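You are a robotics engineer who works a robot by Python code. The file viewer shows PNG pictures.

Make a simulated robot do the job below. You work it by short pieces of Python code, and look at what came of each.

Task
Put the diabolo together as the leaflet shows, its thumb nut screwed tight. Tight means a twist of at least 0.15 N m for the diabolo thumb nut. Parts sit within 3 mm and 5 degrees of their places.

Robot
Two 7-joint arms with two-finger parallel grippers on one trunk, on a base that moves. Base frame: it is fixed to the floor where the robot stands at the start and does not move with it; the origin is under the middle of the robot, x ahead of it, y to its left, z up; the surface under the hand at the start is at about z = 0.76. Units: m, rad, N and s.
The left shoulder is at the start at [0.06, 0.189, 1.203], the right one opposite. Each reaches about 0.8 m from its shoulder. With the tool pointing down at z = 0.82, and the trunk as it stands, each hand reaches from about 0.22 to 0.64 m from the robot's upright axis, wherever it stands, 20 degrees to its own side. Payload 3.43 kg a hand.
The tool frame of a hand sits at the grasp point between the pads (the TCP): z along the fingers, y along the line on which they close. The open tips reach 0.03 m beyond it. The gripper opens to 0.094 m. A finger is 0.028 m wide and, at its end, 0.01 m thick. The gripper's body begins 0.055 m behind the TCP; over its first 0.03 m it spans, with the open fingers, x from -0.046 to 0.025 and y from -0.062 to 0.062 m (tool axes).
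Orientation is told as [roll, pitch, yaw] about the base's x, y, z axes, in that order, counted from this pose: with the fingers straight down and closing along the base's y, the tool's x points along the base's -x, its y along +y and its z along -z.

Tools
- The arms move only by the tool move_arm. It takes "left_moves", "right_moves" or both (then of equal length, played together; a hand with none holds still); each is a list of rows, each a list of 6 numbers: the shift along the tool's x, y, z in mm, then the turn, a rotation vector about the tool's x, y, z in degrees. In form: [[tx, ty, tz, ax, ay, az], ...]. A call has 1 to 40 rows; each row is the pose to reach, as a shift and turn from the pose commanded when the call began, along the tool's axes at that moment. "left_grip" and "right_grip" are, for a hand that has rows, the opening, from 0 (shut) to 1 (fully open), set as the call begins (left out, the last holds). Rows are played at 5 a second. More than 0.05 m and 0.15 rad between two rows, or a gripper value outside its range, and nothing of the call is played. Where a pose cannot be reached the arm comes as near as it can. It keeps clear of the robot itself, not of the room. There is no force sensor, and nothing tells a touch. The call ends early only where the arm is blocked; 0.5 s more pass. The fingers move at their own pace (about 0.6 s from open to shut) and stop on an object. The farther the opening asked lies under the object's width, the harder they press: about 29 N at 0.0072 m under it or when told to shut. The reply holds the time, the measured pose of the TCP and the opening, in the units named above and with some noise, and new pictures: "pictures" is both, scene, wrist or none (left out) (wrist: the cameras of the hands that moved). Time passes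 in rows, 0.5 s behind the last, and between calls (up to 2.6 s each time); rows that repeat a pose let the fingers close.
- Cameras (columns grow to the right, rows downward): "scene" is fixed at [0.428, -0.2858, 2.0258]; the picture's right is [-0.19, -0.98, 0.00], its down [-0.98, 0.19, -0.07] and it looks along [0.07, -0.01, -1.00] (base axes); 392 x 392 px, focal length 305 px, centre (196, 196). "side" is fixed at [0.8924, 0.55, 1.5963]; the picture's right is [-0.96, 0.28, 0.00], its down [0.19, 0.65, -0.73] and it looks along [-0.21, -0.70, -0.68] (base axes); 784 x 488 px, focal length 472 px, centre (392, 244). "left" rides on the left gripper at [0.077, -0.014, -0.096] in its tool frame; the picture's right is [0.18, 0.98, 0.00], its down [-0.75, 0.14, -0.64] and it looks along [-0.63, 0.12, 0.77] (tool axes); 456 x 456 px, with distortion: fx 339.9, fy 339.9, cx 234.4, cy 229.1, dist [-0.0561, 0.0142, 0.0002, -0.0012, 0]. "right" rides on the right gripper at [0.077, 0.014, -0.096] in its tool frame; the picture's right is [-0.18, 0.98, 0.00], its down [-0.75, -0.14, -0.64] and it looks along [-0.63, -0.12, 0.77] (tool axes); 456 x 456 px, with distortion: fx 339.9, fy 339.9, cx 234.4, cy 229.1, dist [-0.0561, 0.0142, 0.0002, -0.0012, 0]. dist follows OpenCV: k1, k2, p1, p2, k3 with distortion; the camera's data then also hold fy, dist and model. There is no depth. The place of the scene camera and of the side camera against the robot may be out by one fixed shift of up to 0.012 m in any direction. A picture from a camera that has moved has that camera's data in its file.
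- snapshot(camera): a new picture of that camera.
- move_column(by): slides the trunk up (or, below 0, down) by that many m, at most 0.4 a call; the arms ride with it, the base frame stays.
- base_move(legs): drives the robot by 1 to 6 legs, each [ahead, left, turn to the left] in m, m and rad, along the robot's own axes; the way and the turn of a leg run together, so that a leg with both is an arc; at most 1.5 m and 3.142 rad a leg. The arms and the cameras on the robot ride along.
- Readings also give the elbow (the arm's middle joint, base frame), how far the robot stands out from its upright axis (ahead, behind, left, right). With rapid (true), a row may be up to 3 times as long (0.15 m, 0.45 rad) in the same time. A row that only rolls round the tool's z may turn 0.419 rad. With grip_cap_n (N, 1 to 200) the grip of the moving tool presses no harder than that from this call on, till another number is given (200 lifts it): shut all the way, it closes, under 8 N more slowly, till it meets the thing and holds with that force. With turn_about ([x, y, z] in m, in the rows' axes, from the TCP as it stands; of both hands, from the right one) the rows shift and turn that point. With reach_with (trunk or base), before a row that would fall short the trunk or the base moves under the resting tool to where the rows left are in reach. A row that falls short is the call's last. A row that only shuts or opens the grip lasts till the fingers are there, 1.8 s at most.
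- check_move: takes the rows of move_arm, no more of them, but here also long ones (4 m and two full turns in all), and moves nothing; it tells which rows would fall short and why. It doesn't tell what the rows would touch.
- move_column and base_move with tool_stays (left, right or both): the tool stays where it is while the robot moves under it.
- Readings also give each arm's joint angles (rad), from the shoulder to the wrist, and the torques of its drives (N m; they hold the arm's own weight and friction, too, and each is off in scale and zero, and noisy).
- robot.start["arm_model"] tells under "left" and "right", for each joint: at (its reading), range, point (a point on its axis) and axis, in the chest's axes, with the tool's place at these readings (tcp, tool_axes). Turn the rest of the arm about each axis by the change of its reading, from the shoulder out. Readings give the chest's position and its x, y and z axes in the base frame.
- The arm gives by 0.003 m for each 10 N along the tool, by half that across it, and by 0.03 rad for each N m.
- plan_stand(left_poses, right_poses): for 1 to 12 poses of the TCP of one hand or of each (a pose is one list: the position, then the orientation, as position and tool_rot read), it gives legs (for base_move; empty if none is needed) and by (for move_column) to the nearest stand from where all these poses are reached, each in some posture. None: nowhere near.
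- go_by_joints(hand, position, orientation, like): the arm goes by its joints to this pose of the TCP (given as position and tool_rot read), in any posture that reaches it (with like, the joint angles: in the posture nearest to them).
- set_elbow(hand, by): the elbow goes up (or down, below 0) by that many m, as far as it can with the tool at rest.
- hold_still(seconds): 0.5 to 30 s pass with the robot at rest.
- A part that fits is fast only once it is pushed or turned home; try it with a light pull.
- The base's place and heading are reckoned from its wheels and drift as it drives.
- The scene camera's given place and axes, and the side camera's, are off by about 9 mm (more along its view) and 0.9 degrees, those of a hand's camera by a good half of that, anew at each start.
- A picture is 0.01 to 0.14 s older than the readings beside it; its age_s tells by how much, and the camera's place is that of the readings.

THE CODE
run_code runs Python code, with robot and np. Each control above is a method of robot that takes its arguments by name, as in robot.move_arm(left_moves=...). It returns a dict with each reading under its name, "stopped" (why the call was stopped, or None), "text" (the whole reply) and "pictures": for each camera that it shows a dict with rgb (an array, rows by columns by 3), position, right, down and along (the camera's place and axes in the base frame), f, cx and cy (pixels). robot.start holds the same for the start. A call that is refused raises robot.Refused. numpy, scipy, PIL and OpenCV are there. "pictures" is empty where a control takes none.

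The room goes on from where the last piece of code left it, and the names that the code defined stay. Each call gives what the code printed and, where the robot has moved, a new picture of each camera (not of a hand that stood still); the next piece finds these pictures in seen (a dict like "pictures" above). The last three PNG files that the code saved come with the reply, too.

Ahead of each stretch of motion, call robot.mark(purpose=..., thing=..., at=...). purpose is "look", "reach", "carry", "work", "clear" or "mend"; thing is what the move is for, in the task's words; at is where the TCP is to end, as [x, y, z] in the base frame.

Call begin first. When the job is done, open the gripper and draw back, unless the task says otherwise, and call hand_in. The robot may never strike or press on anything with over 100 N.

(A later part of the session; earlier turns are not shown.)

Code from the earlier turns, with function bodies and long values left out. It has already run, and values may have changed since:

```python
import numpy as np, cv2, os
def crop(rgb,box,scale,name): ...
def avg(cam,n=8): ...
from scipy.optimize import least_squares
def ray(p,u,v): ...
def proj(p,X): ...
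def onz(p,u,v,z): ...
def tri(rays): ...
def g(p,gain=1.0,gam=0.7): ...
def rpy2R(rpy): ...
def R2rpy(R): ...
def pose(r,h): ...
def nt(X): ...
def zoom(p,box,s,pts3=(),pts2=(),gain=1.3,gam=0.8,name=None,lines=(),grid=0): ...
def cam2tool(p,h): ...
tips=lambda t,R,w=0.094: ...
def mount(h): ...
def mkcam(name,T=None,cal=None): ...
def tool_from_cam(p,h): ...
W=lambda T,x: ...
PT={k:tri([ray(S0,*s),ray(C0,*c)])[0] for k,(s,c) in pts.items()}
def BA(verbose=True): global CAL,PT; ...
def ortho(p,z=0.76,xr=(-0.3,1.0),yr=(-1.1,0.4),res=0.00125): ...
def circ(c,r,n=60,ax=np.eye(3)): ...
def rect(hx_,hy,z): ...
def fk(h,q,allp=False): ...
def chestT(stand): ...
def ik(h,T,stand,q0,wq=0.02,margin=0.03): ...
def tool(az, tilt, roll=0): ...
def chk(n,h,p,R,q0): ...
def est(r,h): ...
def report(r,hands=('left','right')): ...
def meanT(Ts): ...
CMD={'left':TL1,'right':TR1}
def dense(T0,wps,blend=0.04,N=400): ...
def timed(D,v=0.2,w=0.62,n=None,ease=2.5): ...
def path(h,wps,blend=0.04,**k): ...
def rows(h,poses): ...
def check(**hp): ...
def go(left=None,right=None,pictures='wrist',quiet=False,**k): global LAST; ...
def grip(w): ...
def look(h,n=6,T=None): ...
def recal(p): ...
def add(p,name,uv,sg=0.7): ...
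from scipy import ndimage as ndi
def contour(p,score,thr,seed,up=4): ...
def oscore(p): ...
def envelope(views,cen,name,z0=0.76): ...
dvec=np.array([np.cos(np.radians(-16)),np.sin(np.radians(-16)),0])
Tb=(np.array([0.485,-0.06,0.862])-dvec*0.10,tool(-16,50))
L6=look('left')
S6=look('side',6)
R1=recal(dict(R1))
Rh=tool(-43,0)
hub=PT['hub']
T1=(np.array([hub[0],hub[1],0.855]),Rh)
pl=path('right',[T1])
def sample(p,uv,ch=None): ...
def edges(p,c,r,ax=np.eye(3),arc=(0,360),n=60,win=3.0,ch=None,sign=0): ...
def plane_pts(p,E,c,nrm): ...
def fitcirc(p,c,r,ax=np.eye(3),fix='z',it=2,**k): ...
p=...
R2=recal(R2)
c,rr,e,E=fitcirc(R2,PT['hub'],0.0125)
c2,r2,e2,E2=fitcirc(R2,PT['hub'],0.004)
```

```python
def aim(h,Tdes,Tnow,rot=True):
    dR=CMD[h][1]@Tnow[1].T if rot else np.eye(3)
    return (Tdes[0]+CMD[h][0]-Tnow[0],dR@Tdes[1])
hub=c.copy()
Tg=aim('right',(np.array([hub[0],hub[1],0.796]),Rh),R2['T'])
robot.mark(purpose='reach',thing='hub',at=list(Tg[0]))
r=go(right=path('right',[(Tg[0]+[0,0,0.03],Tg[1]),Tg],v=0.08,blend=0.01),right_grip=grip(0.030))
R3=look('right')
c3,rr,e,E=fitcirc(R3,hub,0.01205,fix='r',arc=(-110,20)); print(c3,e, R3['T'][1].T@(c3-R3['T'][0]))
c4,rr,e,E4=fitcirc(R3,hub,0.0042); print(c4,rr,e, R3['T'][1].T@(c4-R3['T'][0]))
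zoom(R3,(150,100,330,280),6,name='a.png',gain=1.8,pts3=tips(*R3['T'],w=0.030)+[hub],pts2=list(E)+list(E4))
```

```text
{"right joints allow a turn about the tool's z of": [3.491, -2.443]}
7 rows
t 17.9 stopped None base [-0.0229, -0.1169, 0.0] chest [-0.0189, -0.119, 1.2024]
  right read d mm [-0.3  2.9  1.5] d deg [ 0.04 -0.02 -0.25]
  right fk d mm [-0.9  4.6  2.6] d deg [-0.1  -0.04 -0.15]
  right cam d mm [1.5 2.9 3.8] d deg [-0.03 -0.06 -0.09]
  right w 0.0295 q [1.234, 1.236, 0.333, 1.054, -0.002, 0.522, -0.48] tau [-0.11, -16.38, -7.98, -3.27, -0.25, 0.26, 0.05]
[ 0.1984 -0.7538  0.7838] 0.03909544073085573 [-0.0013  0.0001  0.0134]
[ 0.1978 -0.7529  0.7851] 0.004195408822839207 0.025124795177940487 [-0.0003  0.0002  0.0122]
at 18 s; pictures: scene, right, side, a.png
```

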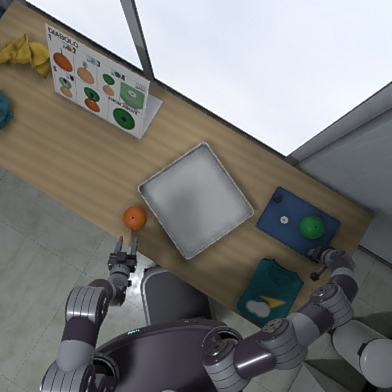

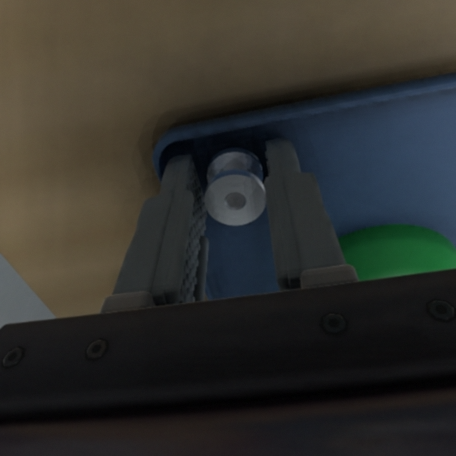

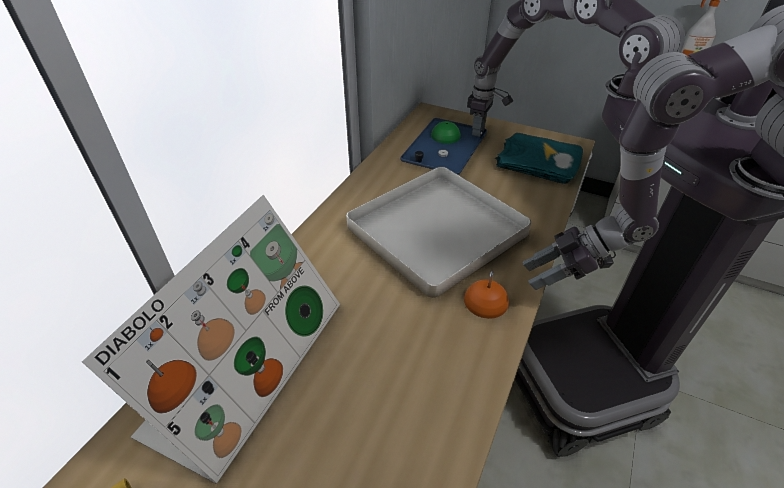

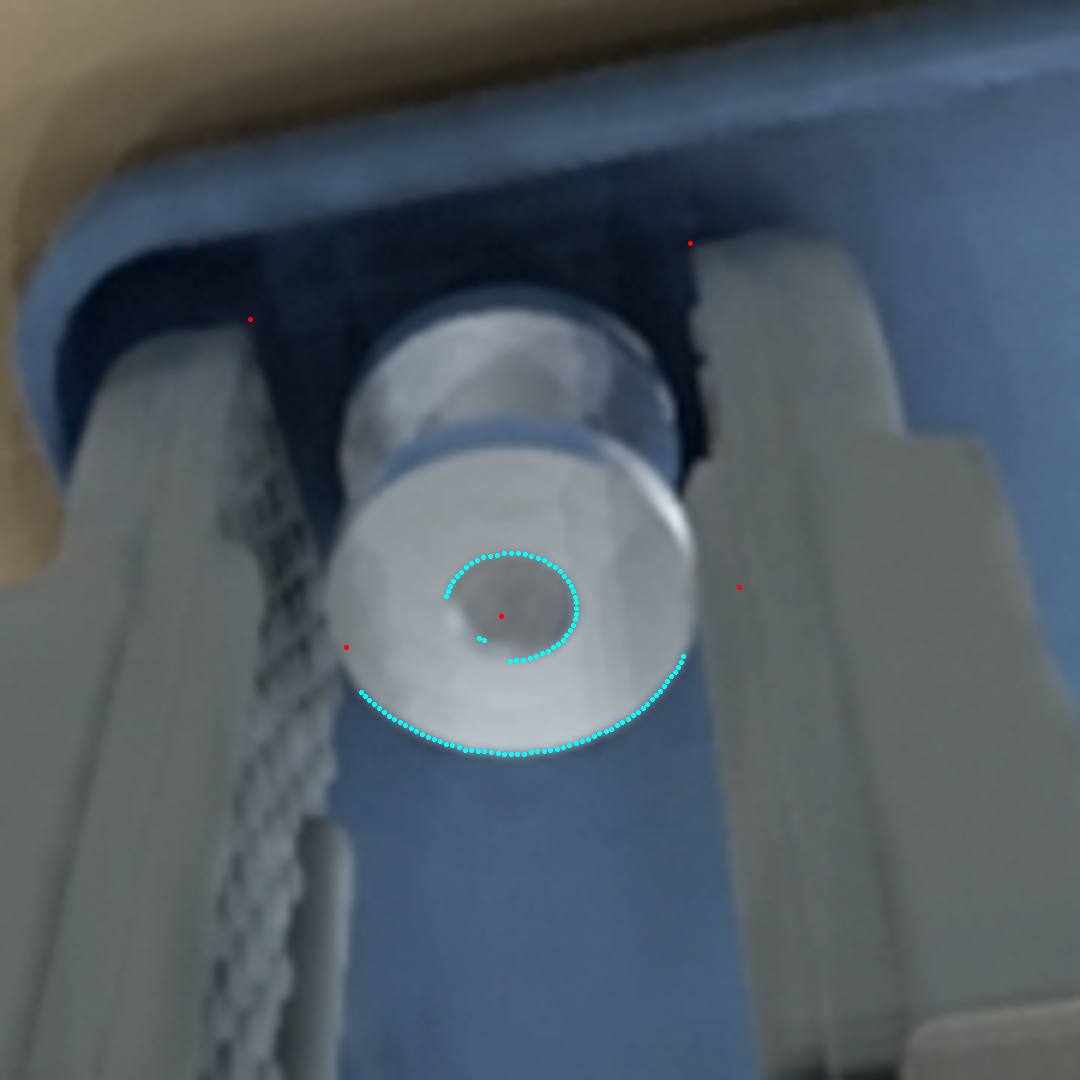

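```python
Tg=(CMD['right'][0]+[0,0,-0.0017],CMD['right'][1])
robot.mark(purpose='reach',thing='hub',at=list(Tg[0]))
r=go(right=[Tg],pictures='none')
r=go(right=[Tg],right_grip=0.0,grip_cap_n=20)
R4=look('right')
def intool(p,X): return p['T'][1].T@(X-p['T'][0])
c4,rr,e,E4=fitcirc(R4,hub,0.0042); print(c4,rr,e,intool(R4,c4))
zoom(R4,(150,100,330,280),6,name='a.png',gain=1.8,pts3=[hub],pts2=list(E4),lines=[circ(c4-[0,0,h_],0.012) for h_ in (0,0.003,0.018,0.021)])
```

```text
{"right joints allow a turn about the tool's z of": [3.491, -2.443]}
1 rows
t 18.3 stopped None base [-0.0229, -0.1169, 0.0] chest [-0.0188, -0.119, 1.2024]
  right read d mm [-1.8  2.6  3. ] d deg [ 0.04 -0.02 -0.25]
  right fk d mm [-2.2  4.1  3.4] d deg [-0.09 -0.03 -0.15]
  right w 0.0295 q [1.237, 1.239, 0.333, 1.051, -0.002, 0.522, -0.483] tau [0.29, -16.17, -7.77, -3.42, -0.2, 0.09, -0.01]
{"right joints allow a turn about the tool's z of": [3.491, -2.443]}
1 rows
t 19.1 stopped None base [-0.0229, -0.1169, 0.0] chest [-0.0188, -0.1189, 1.2024]
  right read d mm [-1.9  2.1  2.7] d deg [-0.09  0.1  -0.19]
  right fk d mm [-1.8  2.9  3.2] d deg [-0.11 -0.01 -0.27]
  right cam d mm [1.2 2.5 3.1] d deg [ 0.07  0.15 -0.19]
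  right w 0.0224 q [1.237, 1.244, 0.33, 1.044, -0.003, 0.527, -0.48] tau [0.17, -15.84, -7.62, -3.44, -0.2, 0.15, 0.02]
[ 0.1968 -0.754   0.7851] 0.003992173832682812 0.18479822114356256 [-0.0004  0.0001  0.0108]
at 19 s; pictures: scene, right, side, a.png
```

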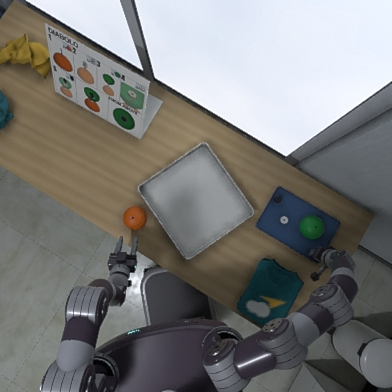

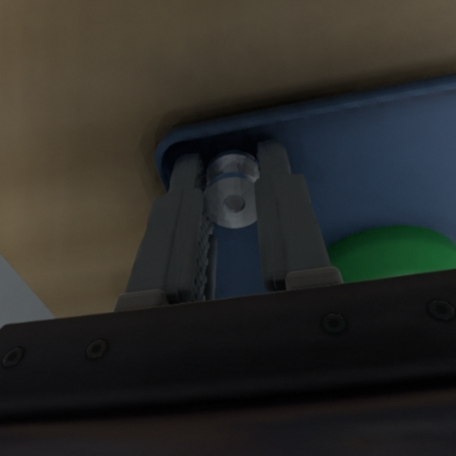

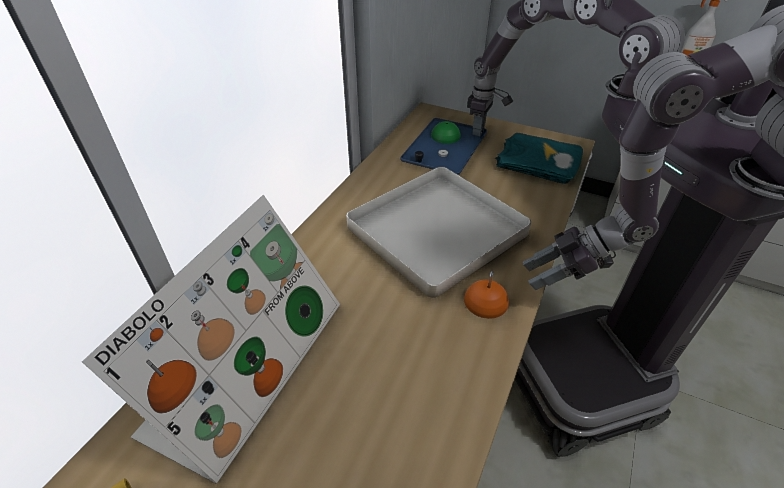

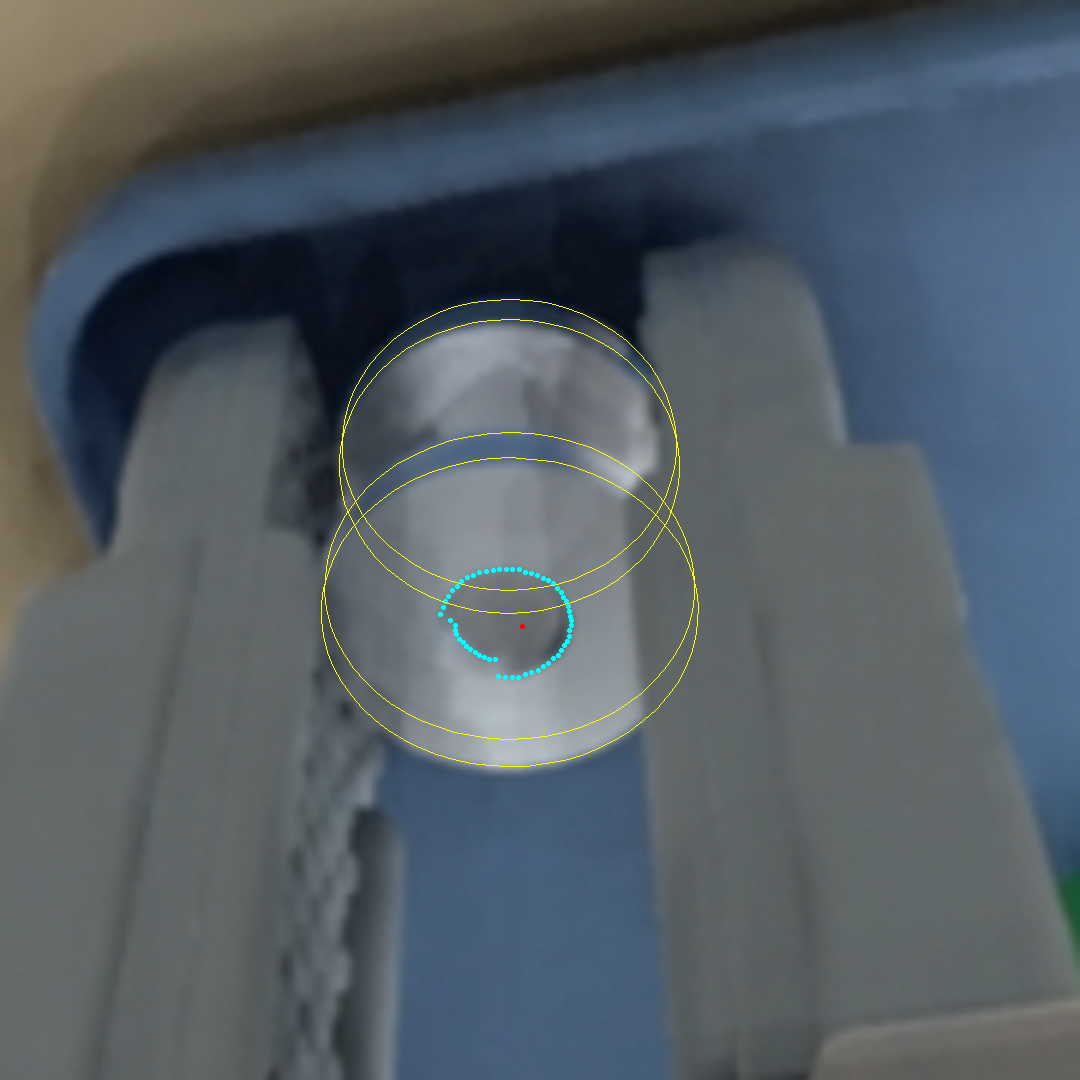

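```python
BIAS={'right':np.array([-0.0003,0.0026,0.002]),'left':np.array([-0.0003,0.002,0.0003])}
t0,R0_=CMD['right']
Rw=tool(60,0)
Th=(np.array([0.488,-0.059,0.918])-BIAS['right'],Rw)
pl=path('right',[(t0+[0,0,0.09],R0_),(np.array([0.42,-0.47,0.94]),tool(5,0)),Th],blend=0.08,v=0.24,ease=3)
check(right=pl)
robot.mark(purpose='carry',thing='hub',at=[0.488,-0.059,0.84])
r=go(right=pl)
R5=look('right'); L7=look('left',T=L6['T']); S7=look('side',4)
zoom(R5,(150,60,330,260),5.5,name='a.png',gain=1.6,pts3=[PT['ax3top'],PT['ax3base']])
zoom(L7,(150,120,310,310),5.5,name='b.png',gain=1.6,pts3=[PT['ax3top'],PT['ax3base']])
```

```text
every row is in reach
{"right joints allow a turn about the tool's z of": [3.491, -2.443]}
21 rows
t 23.8 stopped None base [-0.0229, -0.1169, 0.0] chest [-0.0186, -0.1164, 1.2027]
  right read d mm [0.5 2.6 1.5] d deg [ 0.05 -0.03 -0.01]
  right fk d mm [-2.6  3.6  2.3] d deg [-0.02 -0.07 -0.18]
  right cam d mm [0.6 2.7 3.5] d deg [ 0.05 -0.06 -0.12]
  right w 0.0224 q [-0.504, 1.019, 0.276, 1.087, 0.0, 0.757, -0.539] tau [-0.24, -16.0, -9.28, -4.8, -0.12, 0.25, 0.07]
at 24 s; pictures: scene, right, side, a.png, b.png
```

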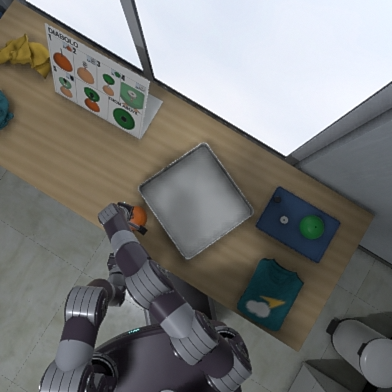

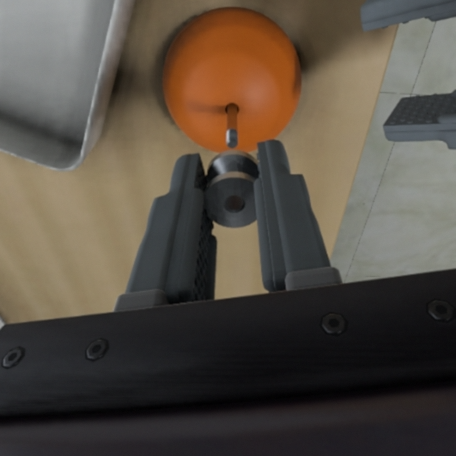

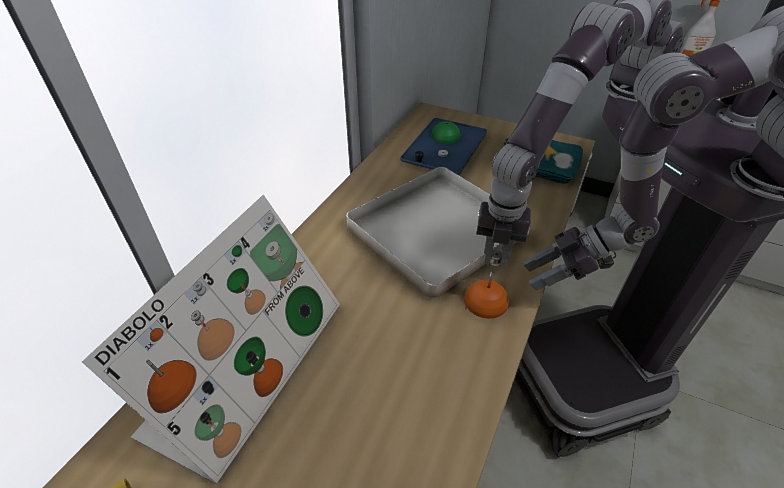

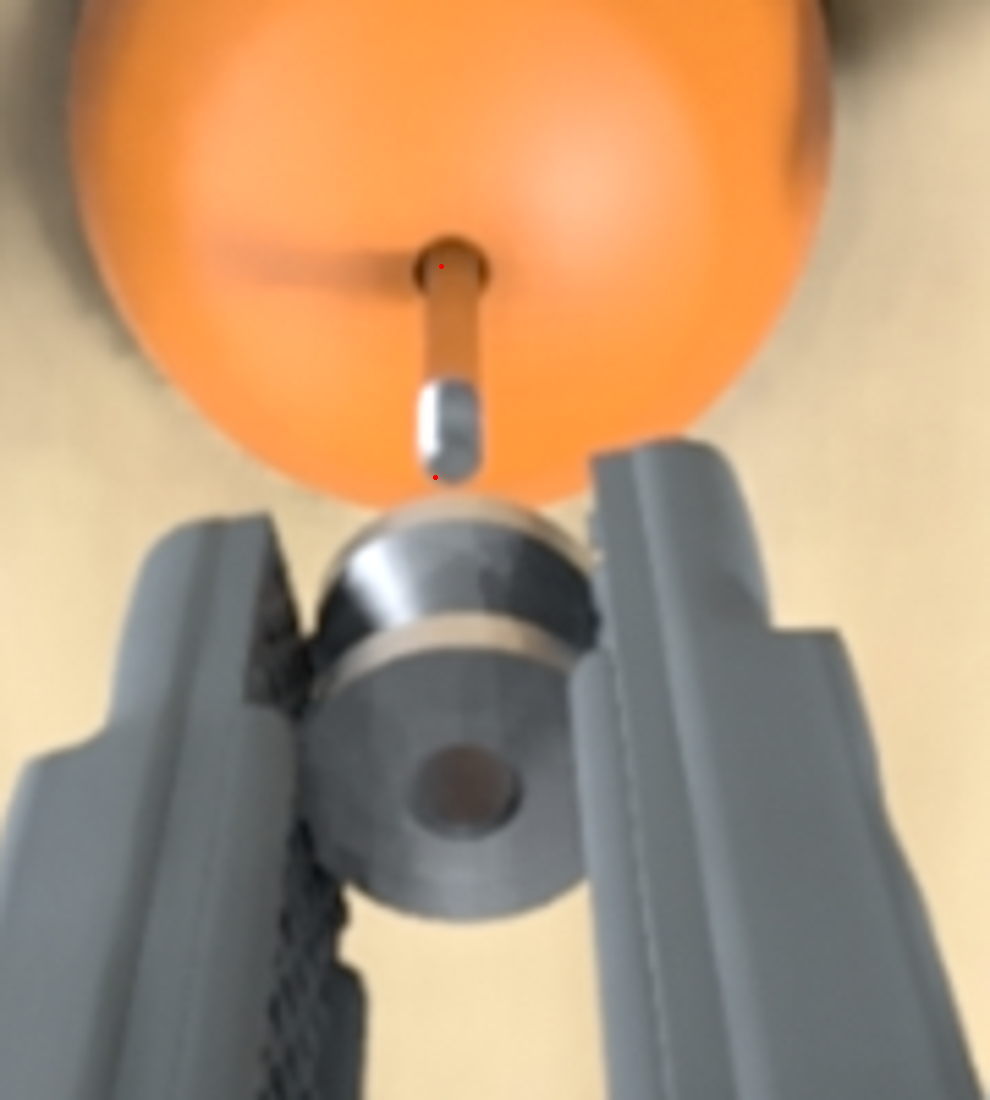

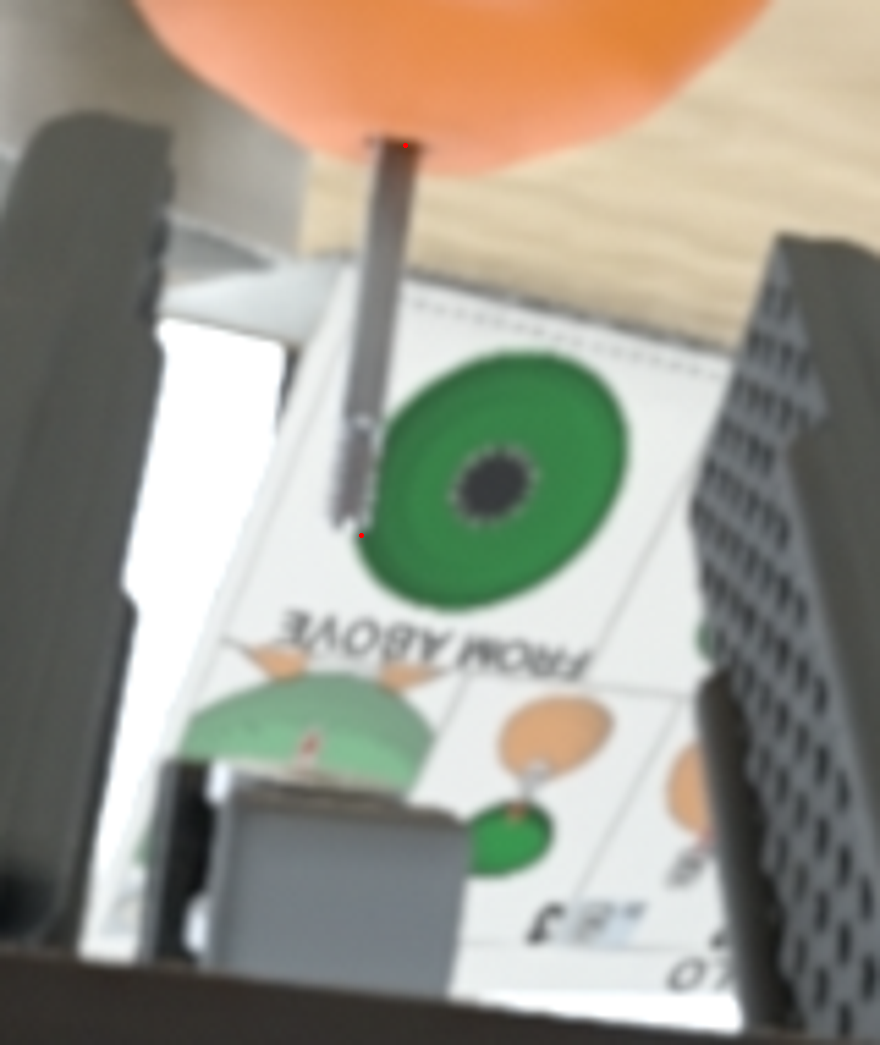

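```python
L7=look('left')
Tt=R5['T']; 
ch,rr,e,E=fitcirc(R5,W(Tt,[-0.0007,0.0001,0.0108]),0.01205,ax=Tt[1],fix='r',arc=(130,230)); print('far arc',intool(R5,ch),e)
c4,rr,e,E4=fitcirc(R5,W(Tt,[-0.0007,0.0001,0.0108]),0.0042,ax=Tt[1]); print('hole',intool(R5,c4),rr,e)
cb,rr,e,E5=fitcirc(R5,W(Tt,[-0.0007,0.0001,0.032]),0.01205,ax=Tt[1],fix='both',arc=(-60,60),win=2); print('bottom',intool(R5,cb),e)
cb2,rr,e,E6=fitcirc(R5,np.array([0.489,-0.059,0.8077]),0.0045,arc=(120,360),win=2); print('cup hole',cb2,rr,e,proj(R5,cb2))
tip=tri([ray(R5,150+453/5.5,60+460/5.5),ray(L7,150+350/5.5,120+530/5.5)]); base=tri([ray(R5,*proj(R5,cb2)[0]),ray(L7,150+395/5.5,120+146/5.5)])
print(tip,base,intool(R5,tip[0]),intool(R5,base[0]))
hb=W(Tt,[-0.0007,0.0001,0.032])
zoom(L7,(165,195,255,290),11,name='a.png',gain=1.3,pts3=[tip[0],hb]+tips(*Tt,w=0.0235),lines=[circ(hb,0.012,ax=Tt[1]),[base[0],tip[0]+(tip[0]-base[0])*.8]])
zoom(R5,(195,95,275,235),8,name='b.png',gain=1.4,pts3=[tip[0],base[0]],pts2=list(E)+list(E4)+list(E5)+list(E6),lines=[circ(tip[0],0.003)])
```

```text
far arc [-0.0071 -0.0014  0.019 ] 0.04184267788859622
hole [-0.0007 -0.0001  0.0108] 0.004040444163185269 0.08868423160194194
bottom [-0.0006 -0.0002  0.032 ] 0.07821827374567078
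cup hole [ 0.4897 -0.0585  0.8077] 0.004233141477711535 0.018372440392634692 [[232.1357 109.7936]]
(array([ 0.4893, -0.0585,  0.8549]), [np.float64(8.475164403355481e-05), np.float64(8.475164403353443e-05)]) (array([ 0.4896, -0.0591,  0.8072]), [np.float64(0.000695804100643418), np.float64(0.00069580410064333)]) [-0.0009 -0.0011  0.0635] [-0.0004 -0.0017  0.1113]
at 24 s; pictures: a.png, b.png
```

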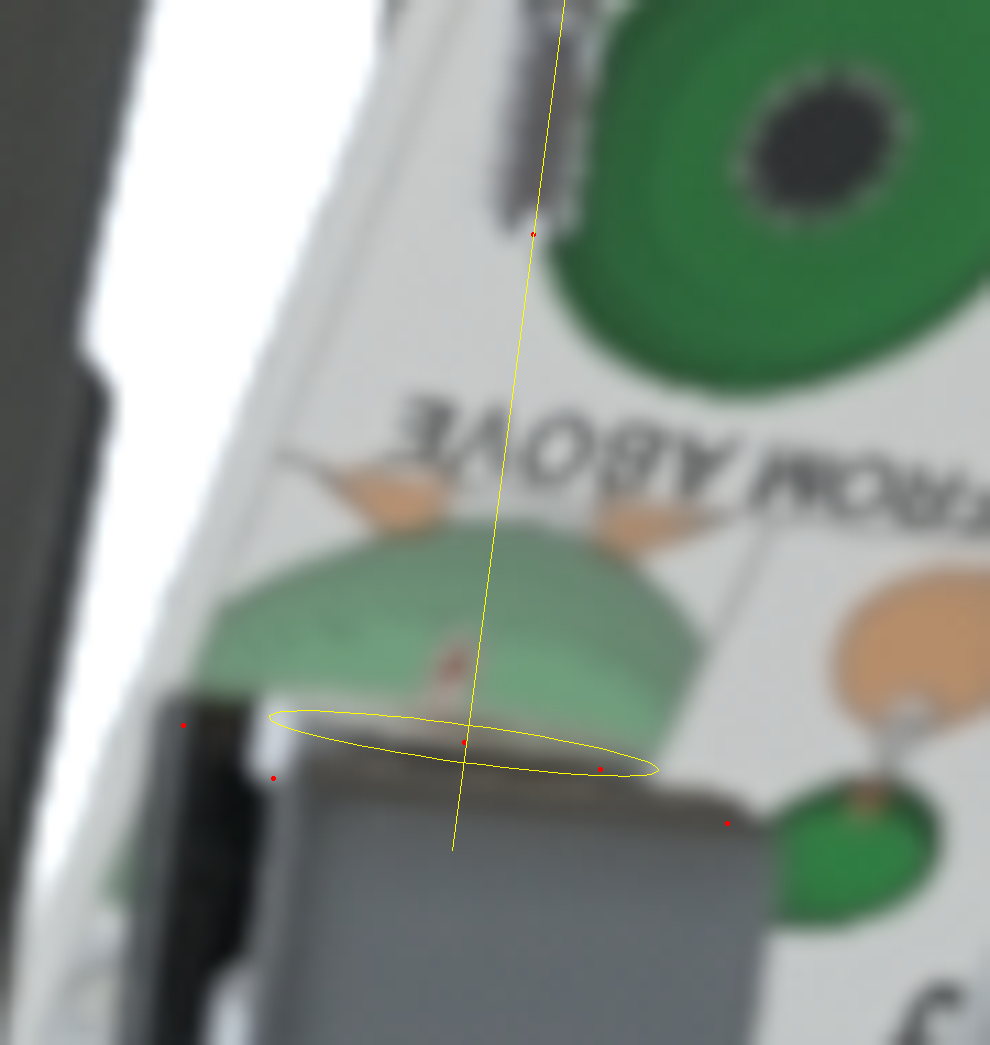

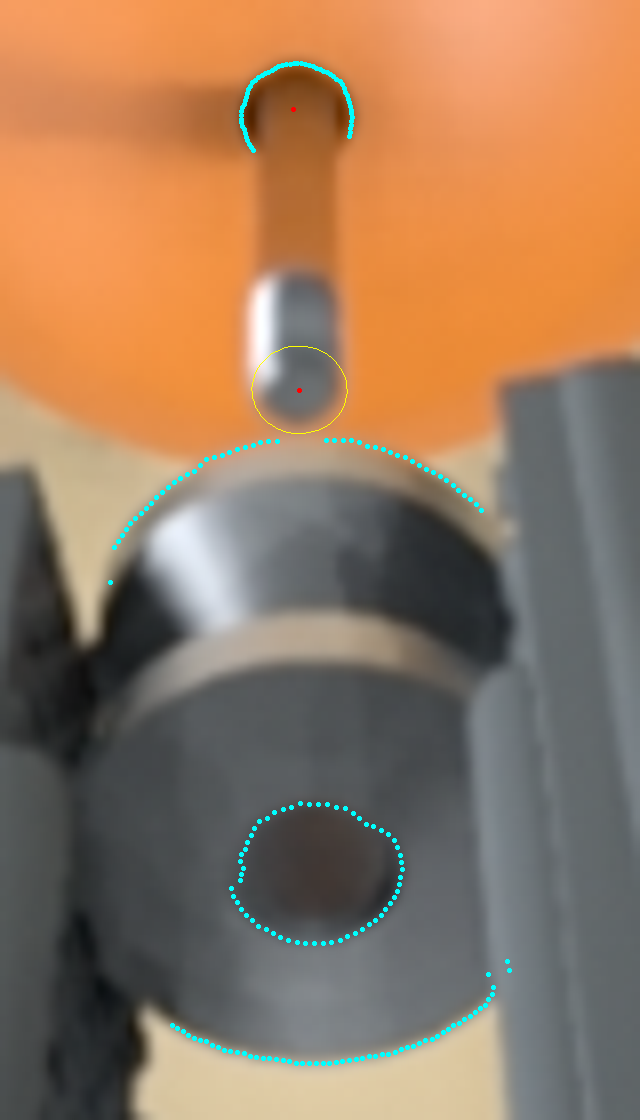

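```python
def shift(h,d_tool=(0,0,0),d_world=(0,0,0)):
    t,R=CMD[h]; return (t+R@np.array(d_tool,float)+np.array(d_world,float),R)
robot.mark(purpose='carry',thing='hub',at=[0.489,-0.0585,0.84])
r=go(right=path('right',[shift('right',(-0.0005,-0.0009,0),(0,0,-0.027))],v=0.06))
R6=look('right'); L8=look('left')
Tt=R6['T']; hb=W(Tt,[-0.0006,-0.0002,0.032])
zoom(L8,(170,135,260,250),10,name='a.png',gain=1.3,pts3=[tip[0],hb],lines=[circ(hb,0.012,ax=Tt[1])])
cb2,rr,e,E6=fitcirc(R6,np.array([0.489,-0.059,0.8077]),0.0043,arc=(120,360),win=2); print('cup hole',cb2,rr,e,intool(R6,cb2))
zoom(R6,(195,95,275,235),8,name='b.png',gain=1.4,pts3=[tip[0],base[0]],pts2=list(E6))
```

```text
{"right joints allow a turn about the tool's z of": [3.491, -2.443]}
5 rows
t 25.8 stopped None base [-0.0229, -0.1169, 0.0] chest [-0.0187, -0.1164, 1.2027]
  right read d mm [1.4 1.3 1.1] d deg [ 0.05 -0.03 -0.18]
  right fk d mm [-1.4  3.4  2.1] d deg [ 0.1  -0.13 -0.21]
  right cam d mm [1.5 2.4 1.7] d deg [ 0.17  0.02 -0.16]
  right w 0.0224 q [-0.501, 1.091, 0.278, 1.038, 0.002, 0.73, -0.543] tau [0.39, -16.79, -8.89, -4.38, -0.17, 0.25, 0.03]
cup hole [ 0.4898 -0.0589  0.8077] 0.004243831019095385 0.056709052295356686 [-0.0001  0.0002  0.0829]
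at 26 s; pictures: scene, right, side, a.png, b.png
```

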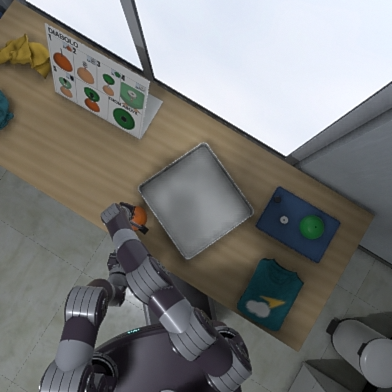

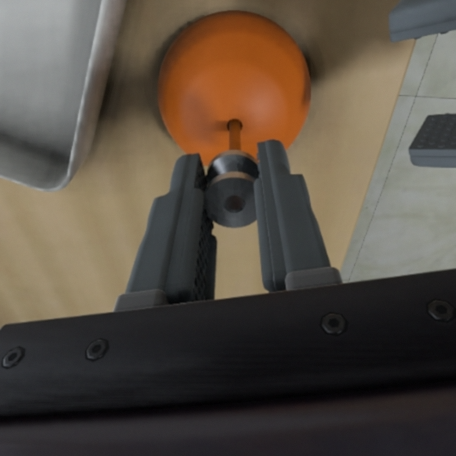

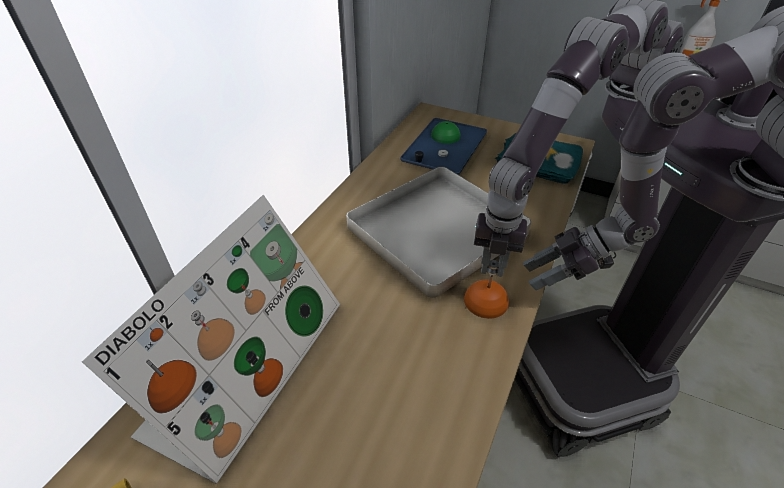

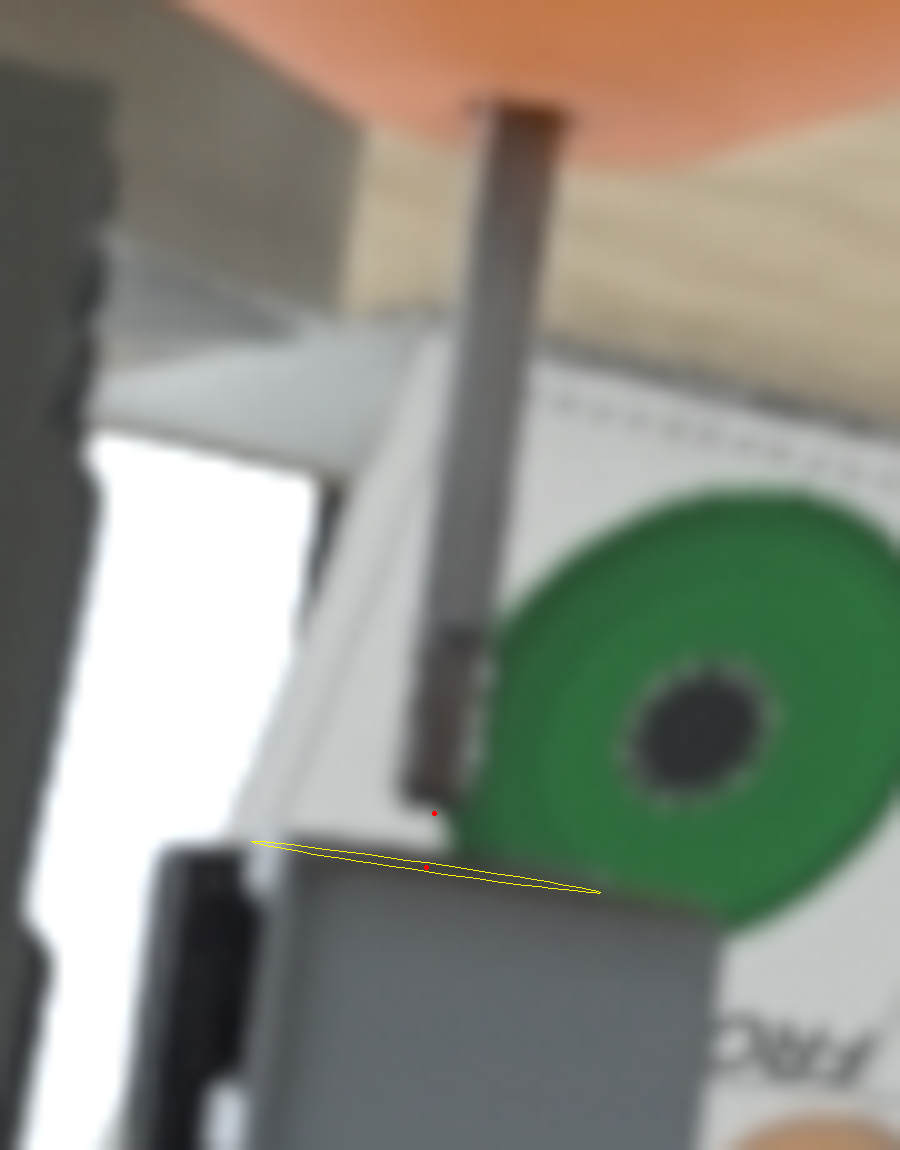

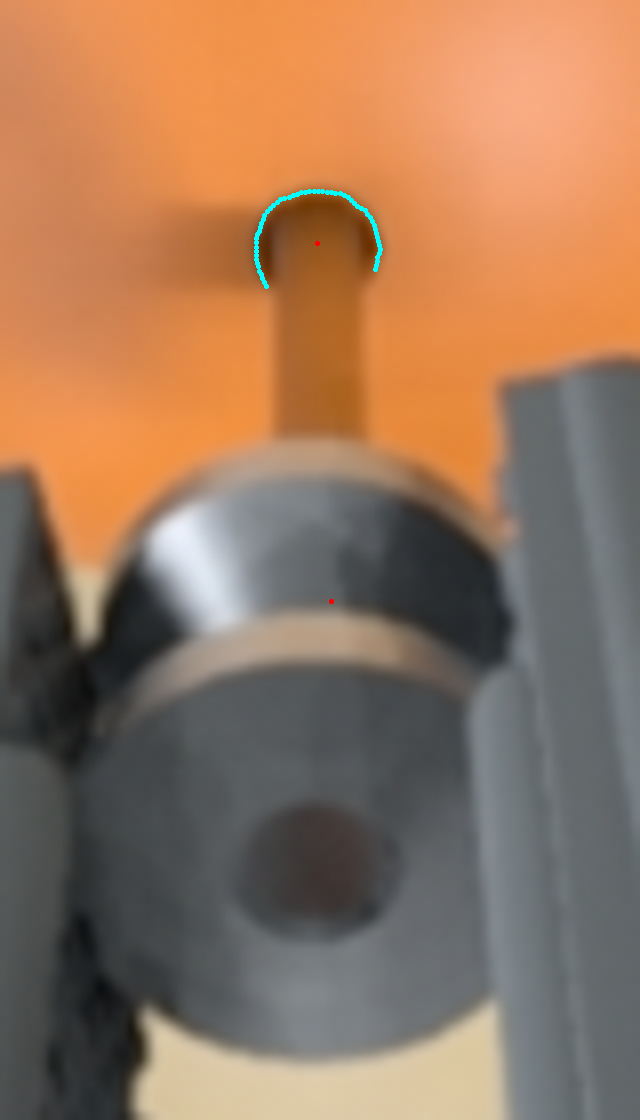

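```python
r=go(right=path('right',[shift('right',(-0.0004,0.0002,0),(0,0,-0.012))],v=0.03))
R7=look('right'); L9=look('left')
Tt=R7['T']; hb=W(Tt,[-0.0006,-0.0002,0.032])
zoom(L9,(170,135,260,250),8,name='a.png',gain=1.3,pts3=[tip[0],hb],lines=[circ(hb,0.012,ax=Tt[1])])
cb2,rr,e,E6=fitcirc(R7,np.array([0.489,-0.059,0.8077]),0.0043,arc=(120,360),win=2); print('cup hole',cb2,rr,e,intool(R7,cb2))
zoom(R7,(195,95,275,235),7,name='b.png',gain=1.4,pts3=[tip[0],base[0]],pts2=list(E6))
```

```text
{"right joints allow a turn about the tool's z of": [3.491, -2.443]}
5 rows
t 27.1 stopped None base [-0.0229, -0.1169, 0.0] chest [-0.0187, -0.1163, 1.2027]
  right read d mm [-0.2  1.1  1.3] d deg [ 0.05 -0.03 -0.18]
  right fk d mm [-3.2  2.   0.8] d deg [-0.01  0.07 -0.21]
  right cam d mm [1.1 1.7 1.3] d deg [ 0.09 -0.03 -0.12]
  right w 0.0224 q [-0.501, 1.121, 0.281, 1.023, 0.002, 0.716, -0.543] tau [0.3, -16.88, -8.77, -4.18, -0.24, 0.13, 0.03]
cup hole [ 0.489  -0.0587  0.8077] 0.0042385300268582065 0.04807752925327976 [-0.0009  0.      0.0704]
at 27 s; pictures: scene, right, side, a.png, b.png
```

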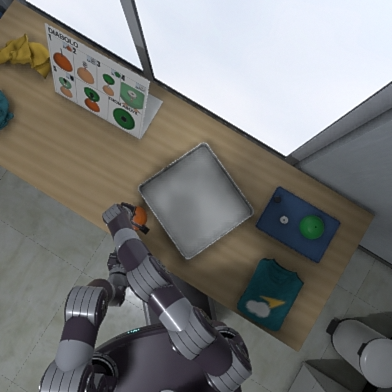

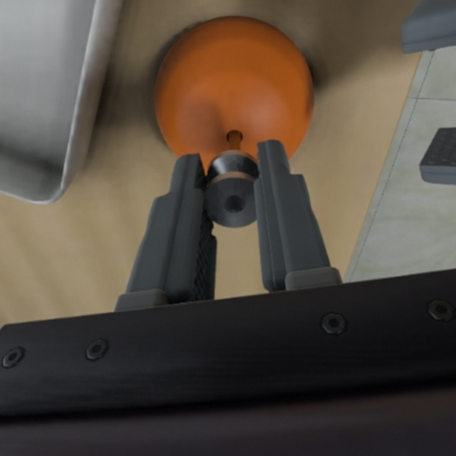

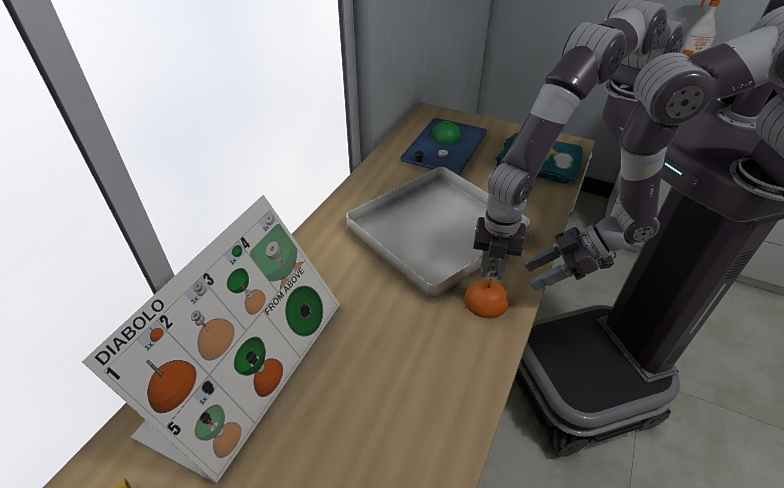

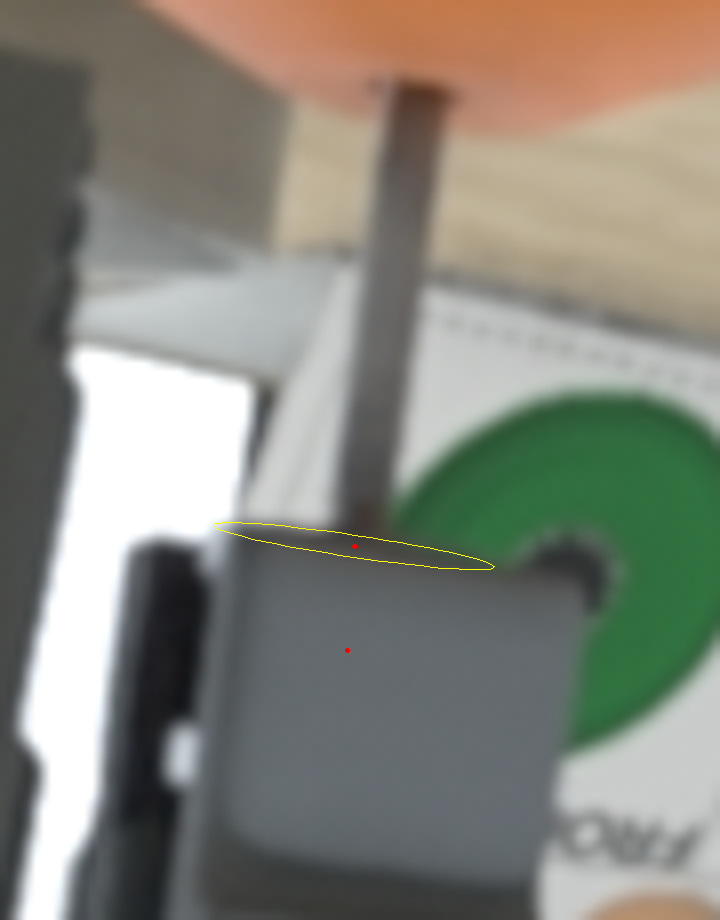

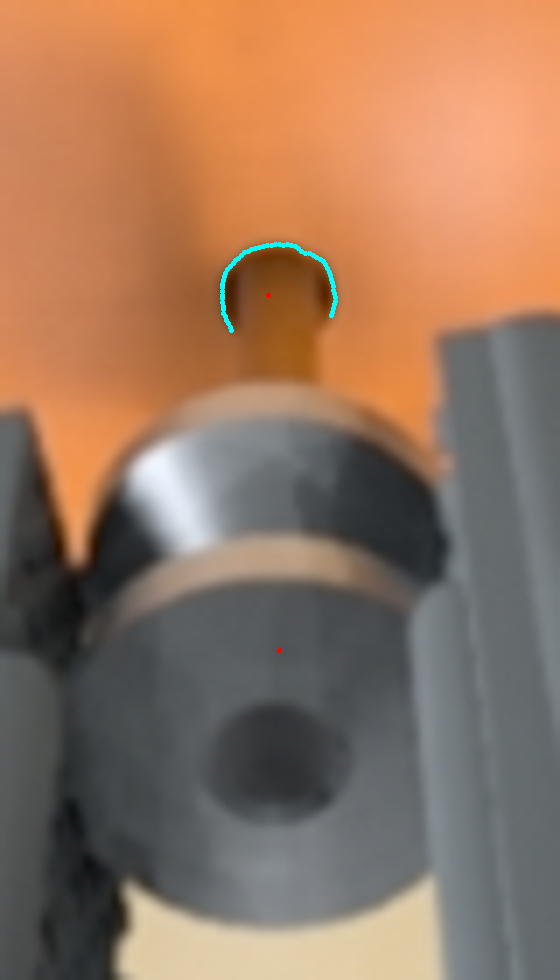

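```python
r=go(right=path('right',[shift('right',(0,0,0),(0,0,-0.0398))],v=0.06))
R8=look('right'); L10=look('left')
Tt=R8['T']; hb=W(Tt,[-0.0006,-0.0002,0.032]); print(hb)
zoom(L10,(170,115,270,240),8,name='a.png',gain=1.3,pts3=[tip[0],hb],lines=[circ(hb,0.012,ax=Tt[1])])
zoom(R8,(175,125,295,285),6,name='b.png',gain=1.4,pts3=[tip[0],base[0]])
```

```text
{"right joints allow a turn about the tool's z of": [3.491, -2.443]}
6 rows
t 28.5 stopped None base [-0.0229, -0.1169, 0.0] chest [-0.019, -0.1165, 1.2028]
  right read d mm [0.3 0.6 1.5] d deg [ 0.05 -0.03 -0.18]
  right fk d mm [-1.9  1.2  2.5] d deg [-0.01 -0.09 -0.23]
  right cam d mm [ 1.4 -0.2  2.4] d deg [ 0.1  -0.17 -0.2 ]
  right w 0.0224 q [-0.499, 1.234, 0.272, 0.944, 0.0, 0.689, -0.543] tau [0.17, -14.53, -7.83, -3.86, -0.26, -0.04, 0.05]
[ 0.4898 -0.0602  0.8073]
at 29 s; pictures: scene, right, side, a.png, b.png
```

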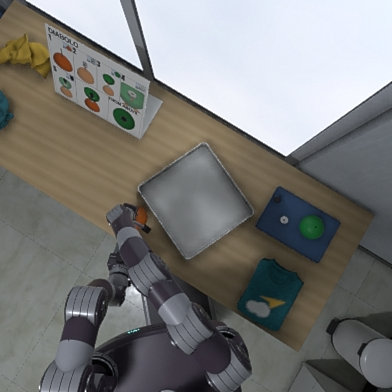

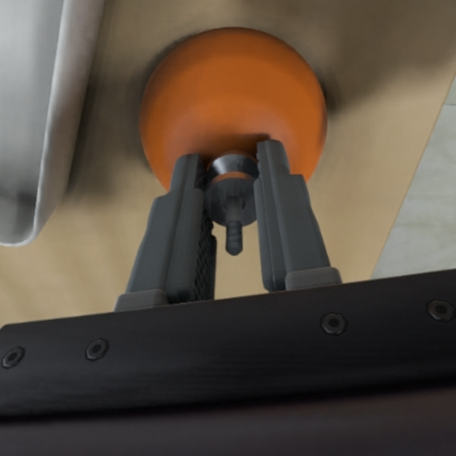

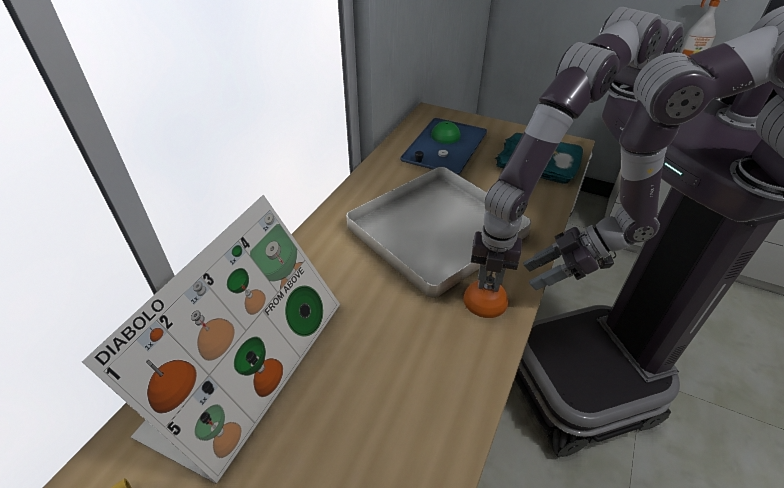

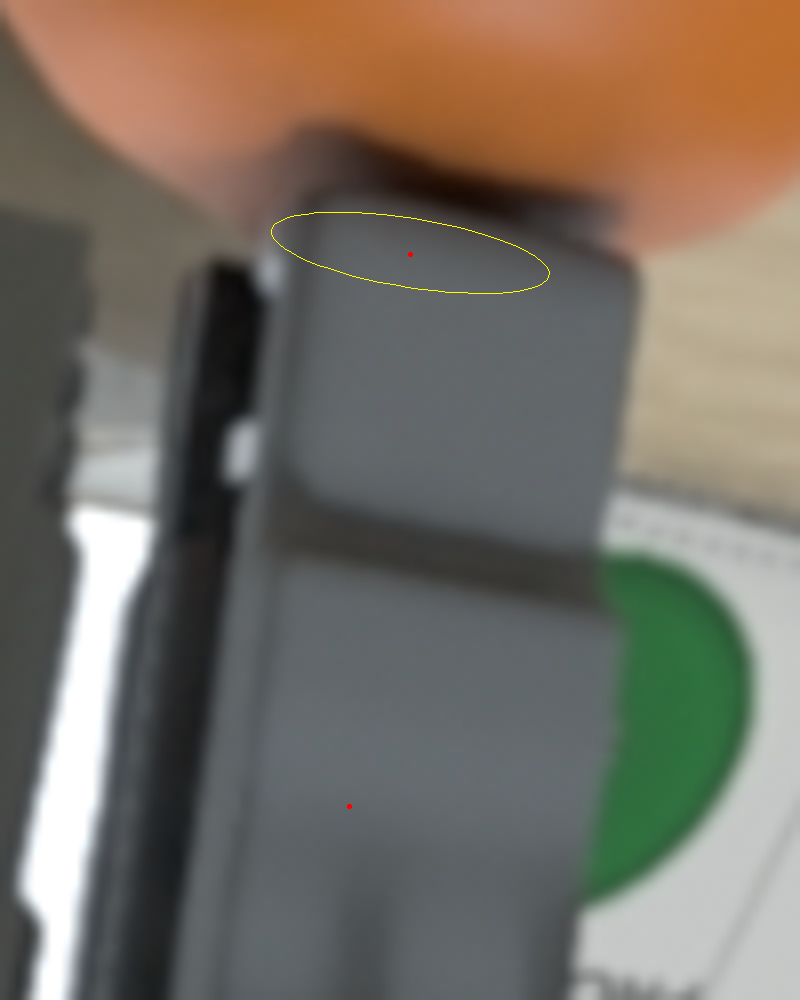

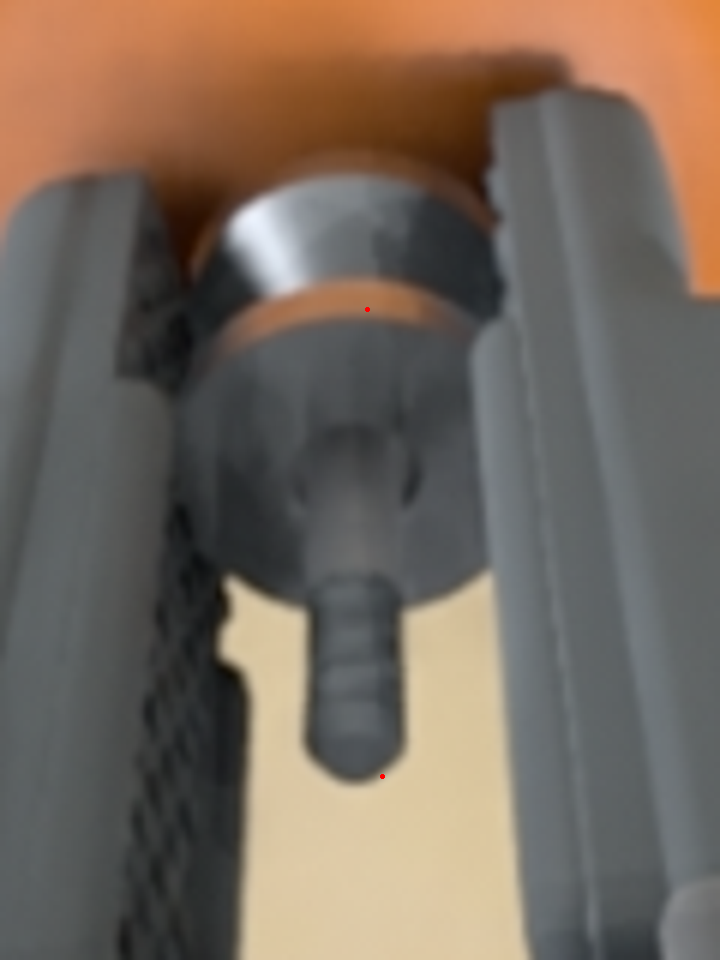

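```python
AXR=W(R8['T'],[-0.0006,-0.0002,0.032]); AXR_CMD=CMD['right']
T1=shift('right',d_world=(0,0,0.065))
robot.mark(purpose='clear',thing='hub',at=list(T1[0]))
r=go(right=[CMD['right']]+path('right',[T1],v=0.15,ease=1.5),right_grip=grip(0.04))
R9=look('right'); L11=look('left')
zoom(L11,(160,105,280,240),8,name='a.png',gain=1.3)
zoom(R9,(175,60,295,200),7,name='b.png',gain=1.4)
```

```text
{"right joints allow a turn about the tool's z of": [3.491, -2.443]}
5 rows
t 30.1 stopped None base [-0.0229, -0.1169, 0.0] chest [-0.0188, -0.1164, 1.2027]
  right read d mm [-1.3  1.2  0.8] d deg [ 0.05 -0.03 -0.18]
  right fk d mm [-3.5  3.3  1.8] d deg [ 0.09 -0.28 -0.18]
  right cam d mm [-0.9  1.2  1.2] d deg [ 0.03 -0.11 -0.13]
  right w 0.0404 q [-0.504, 1.049, 0.286, 1.065, 0.0, 0.735, -0.539] tau [0.19, -15.85, -8.98, -4.46, -0.19, 0.24, 0.04]
at 30 s; pictures: scene, right, side, a.png, b.png
```

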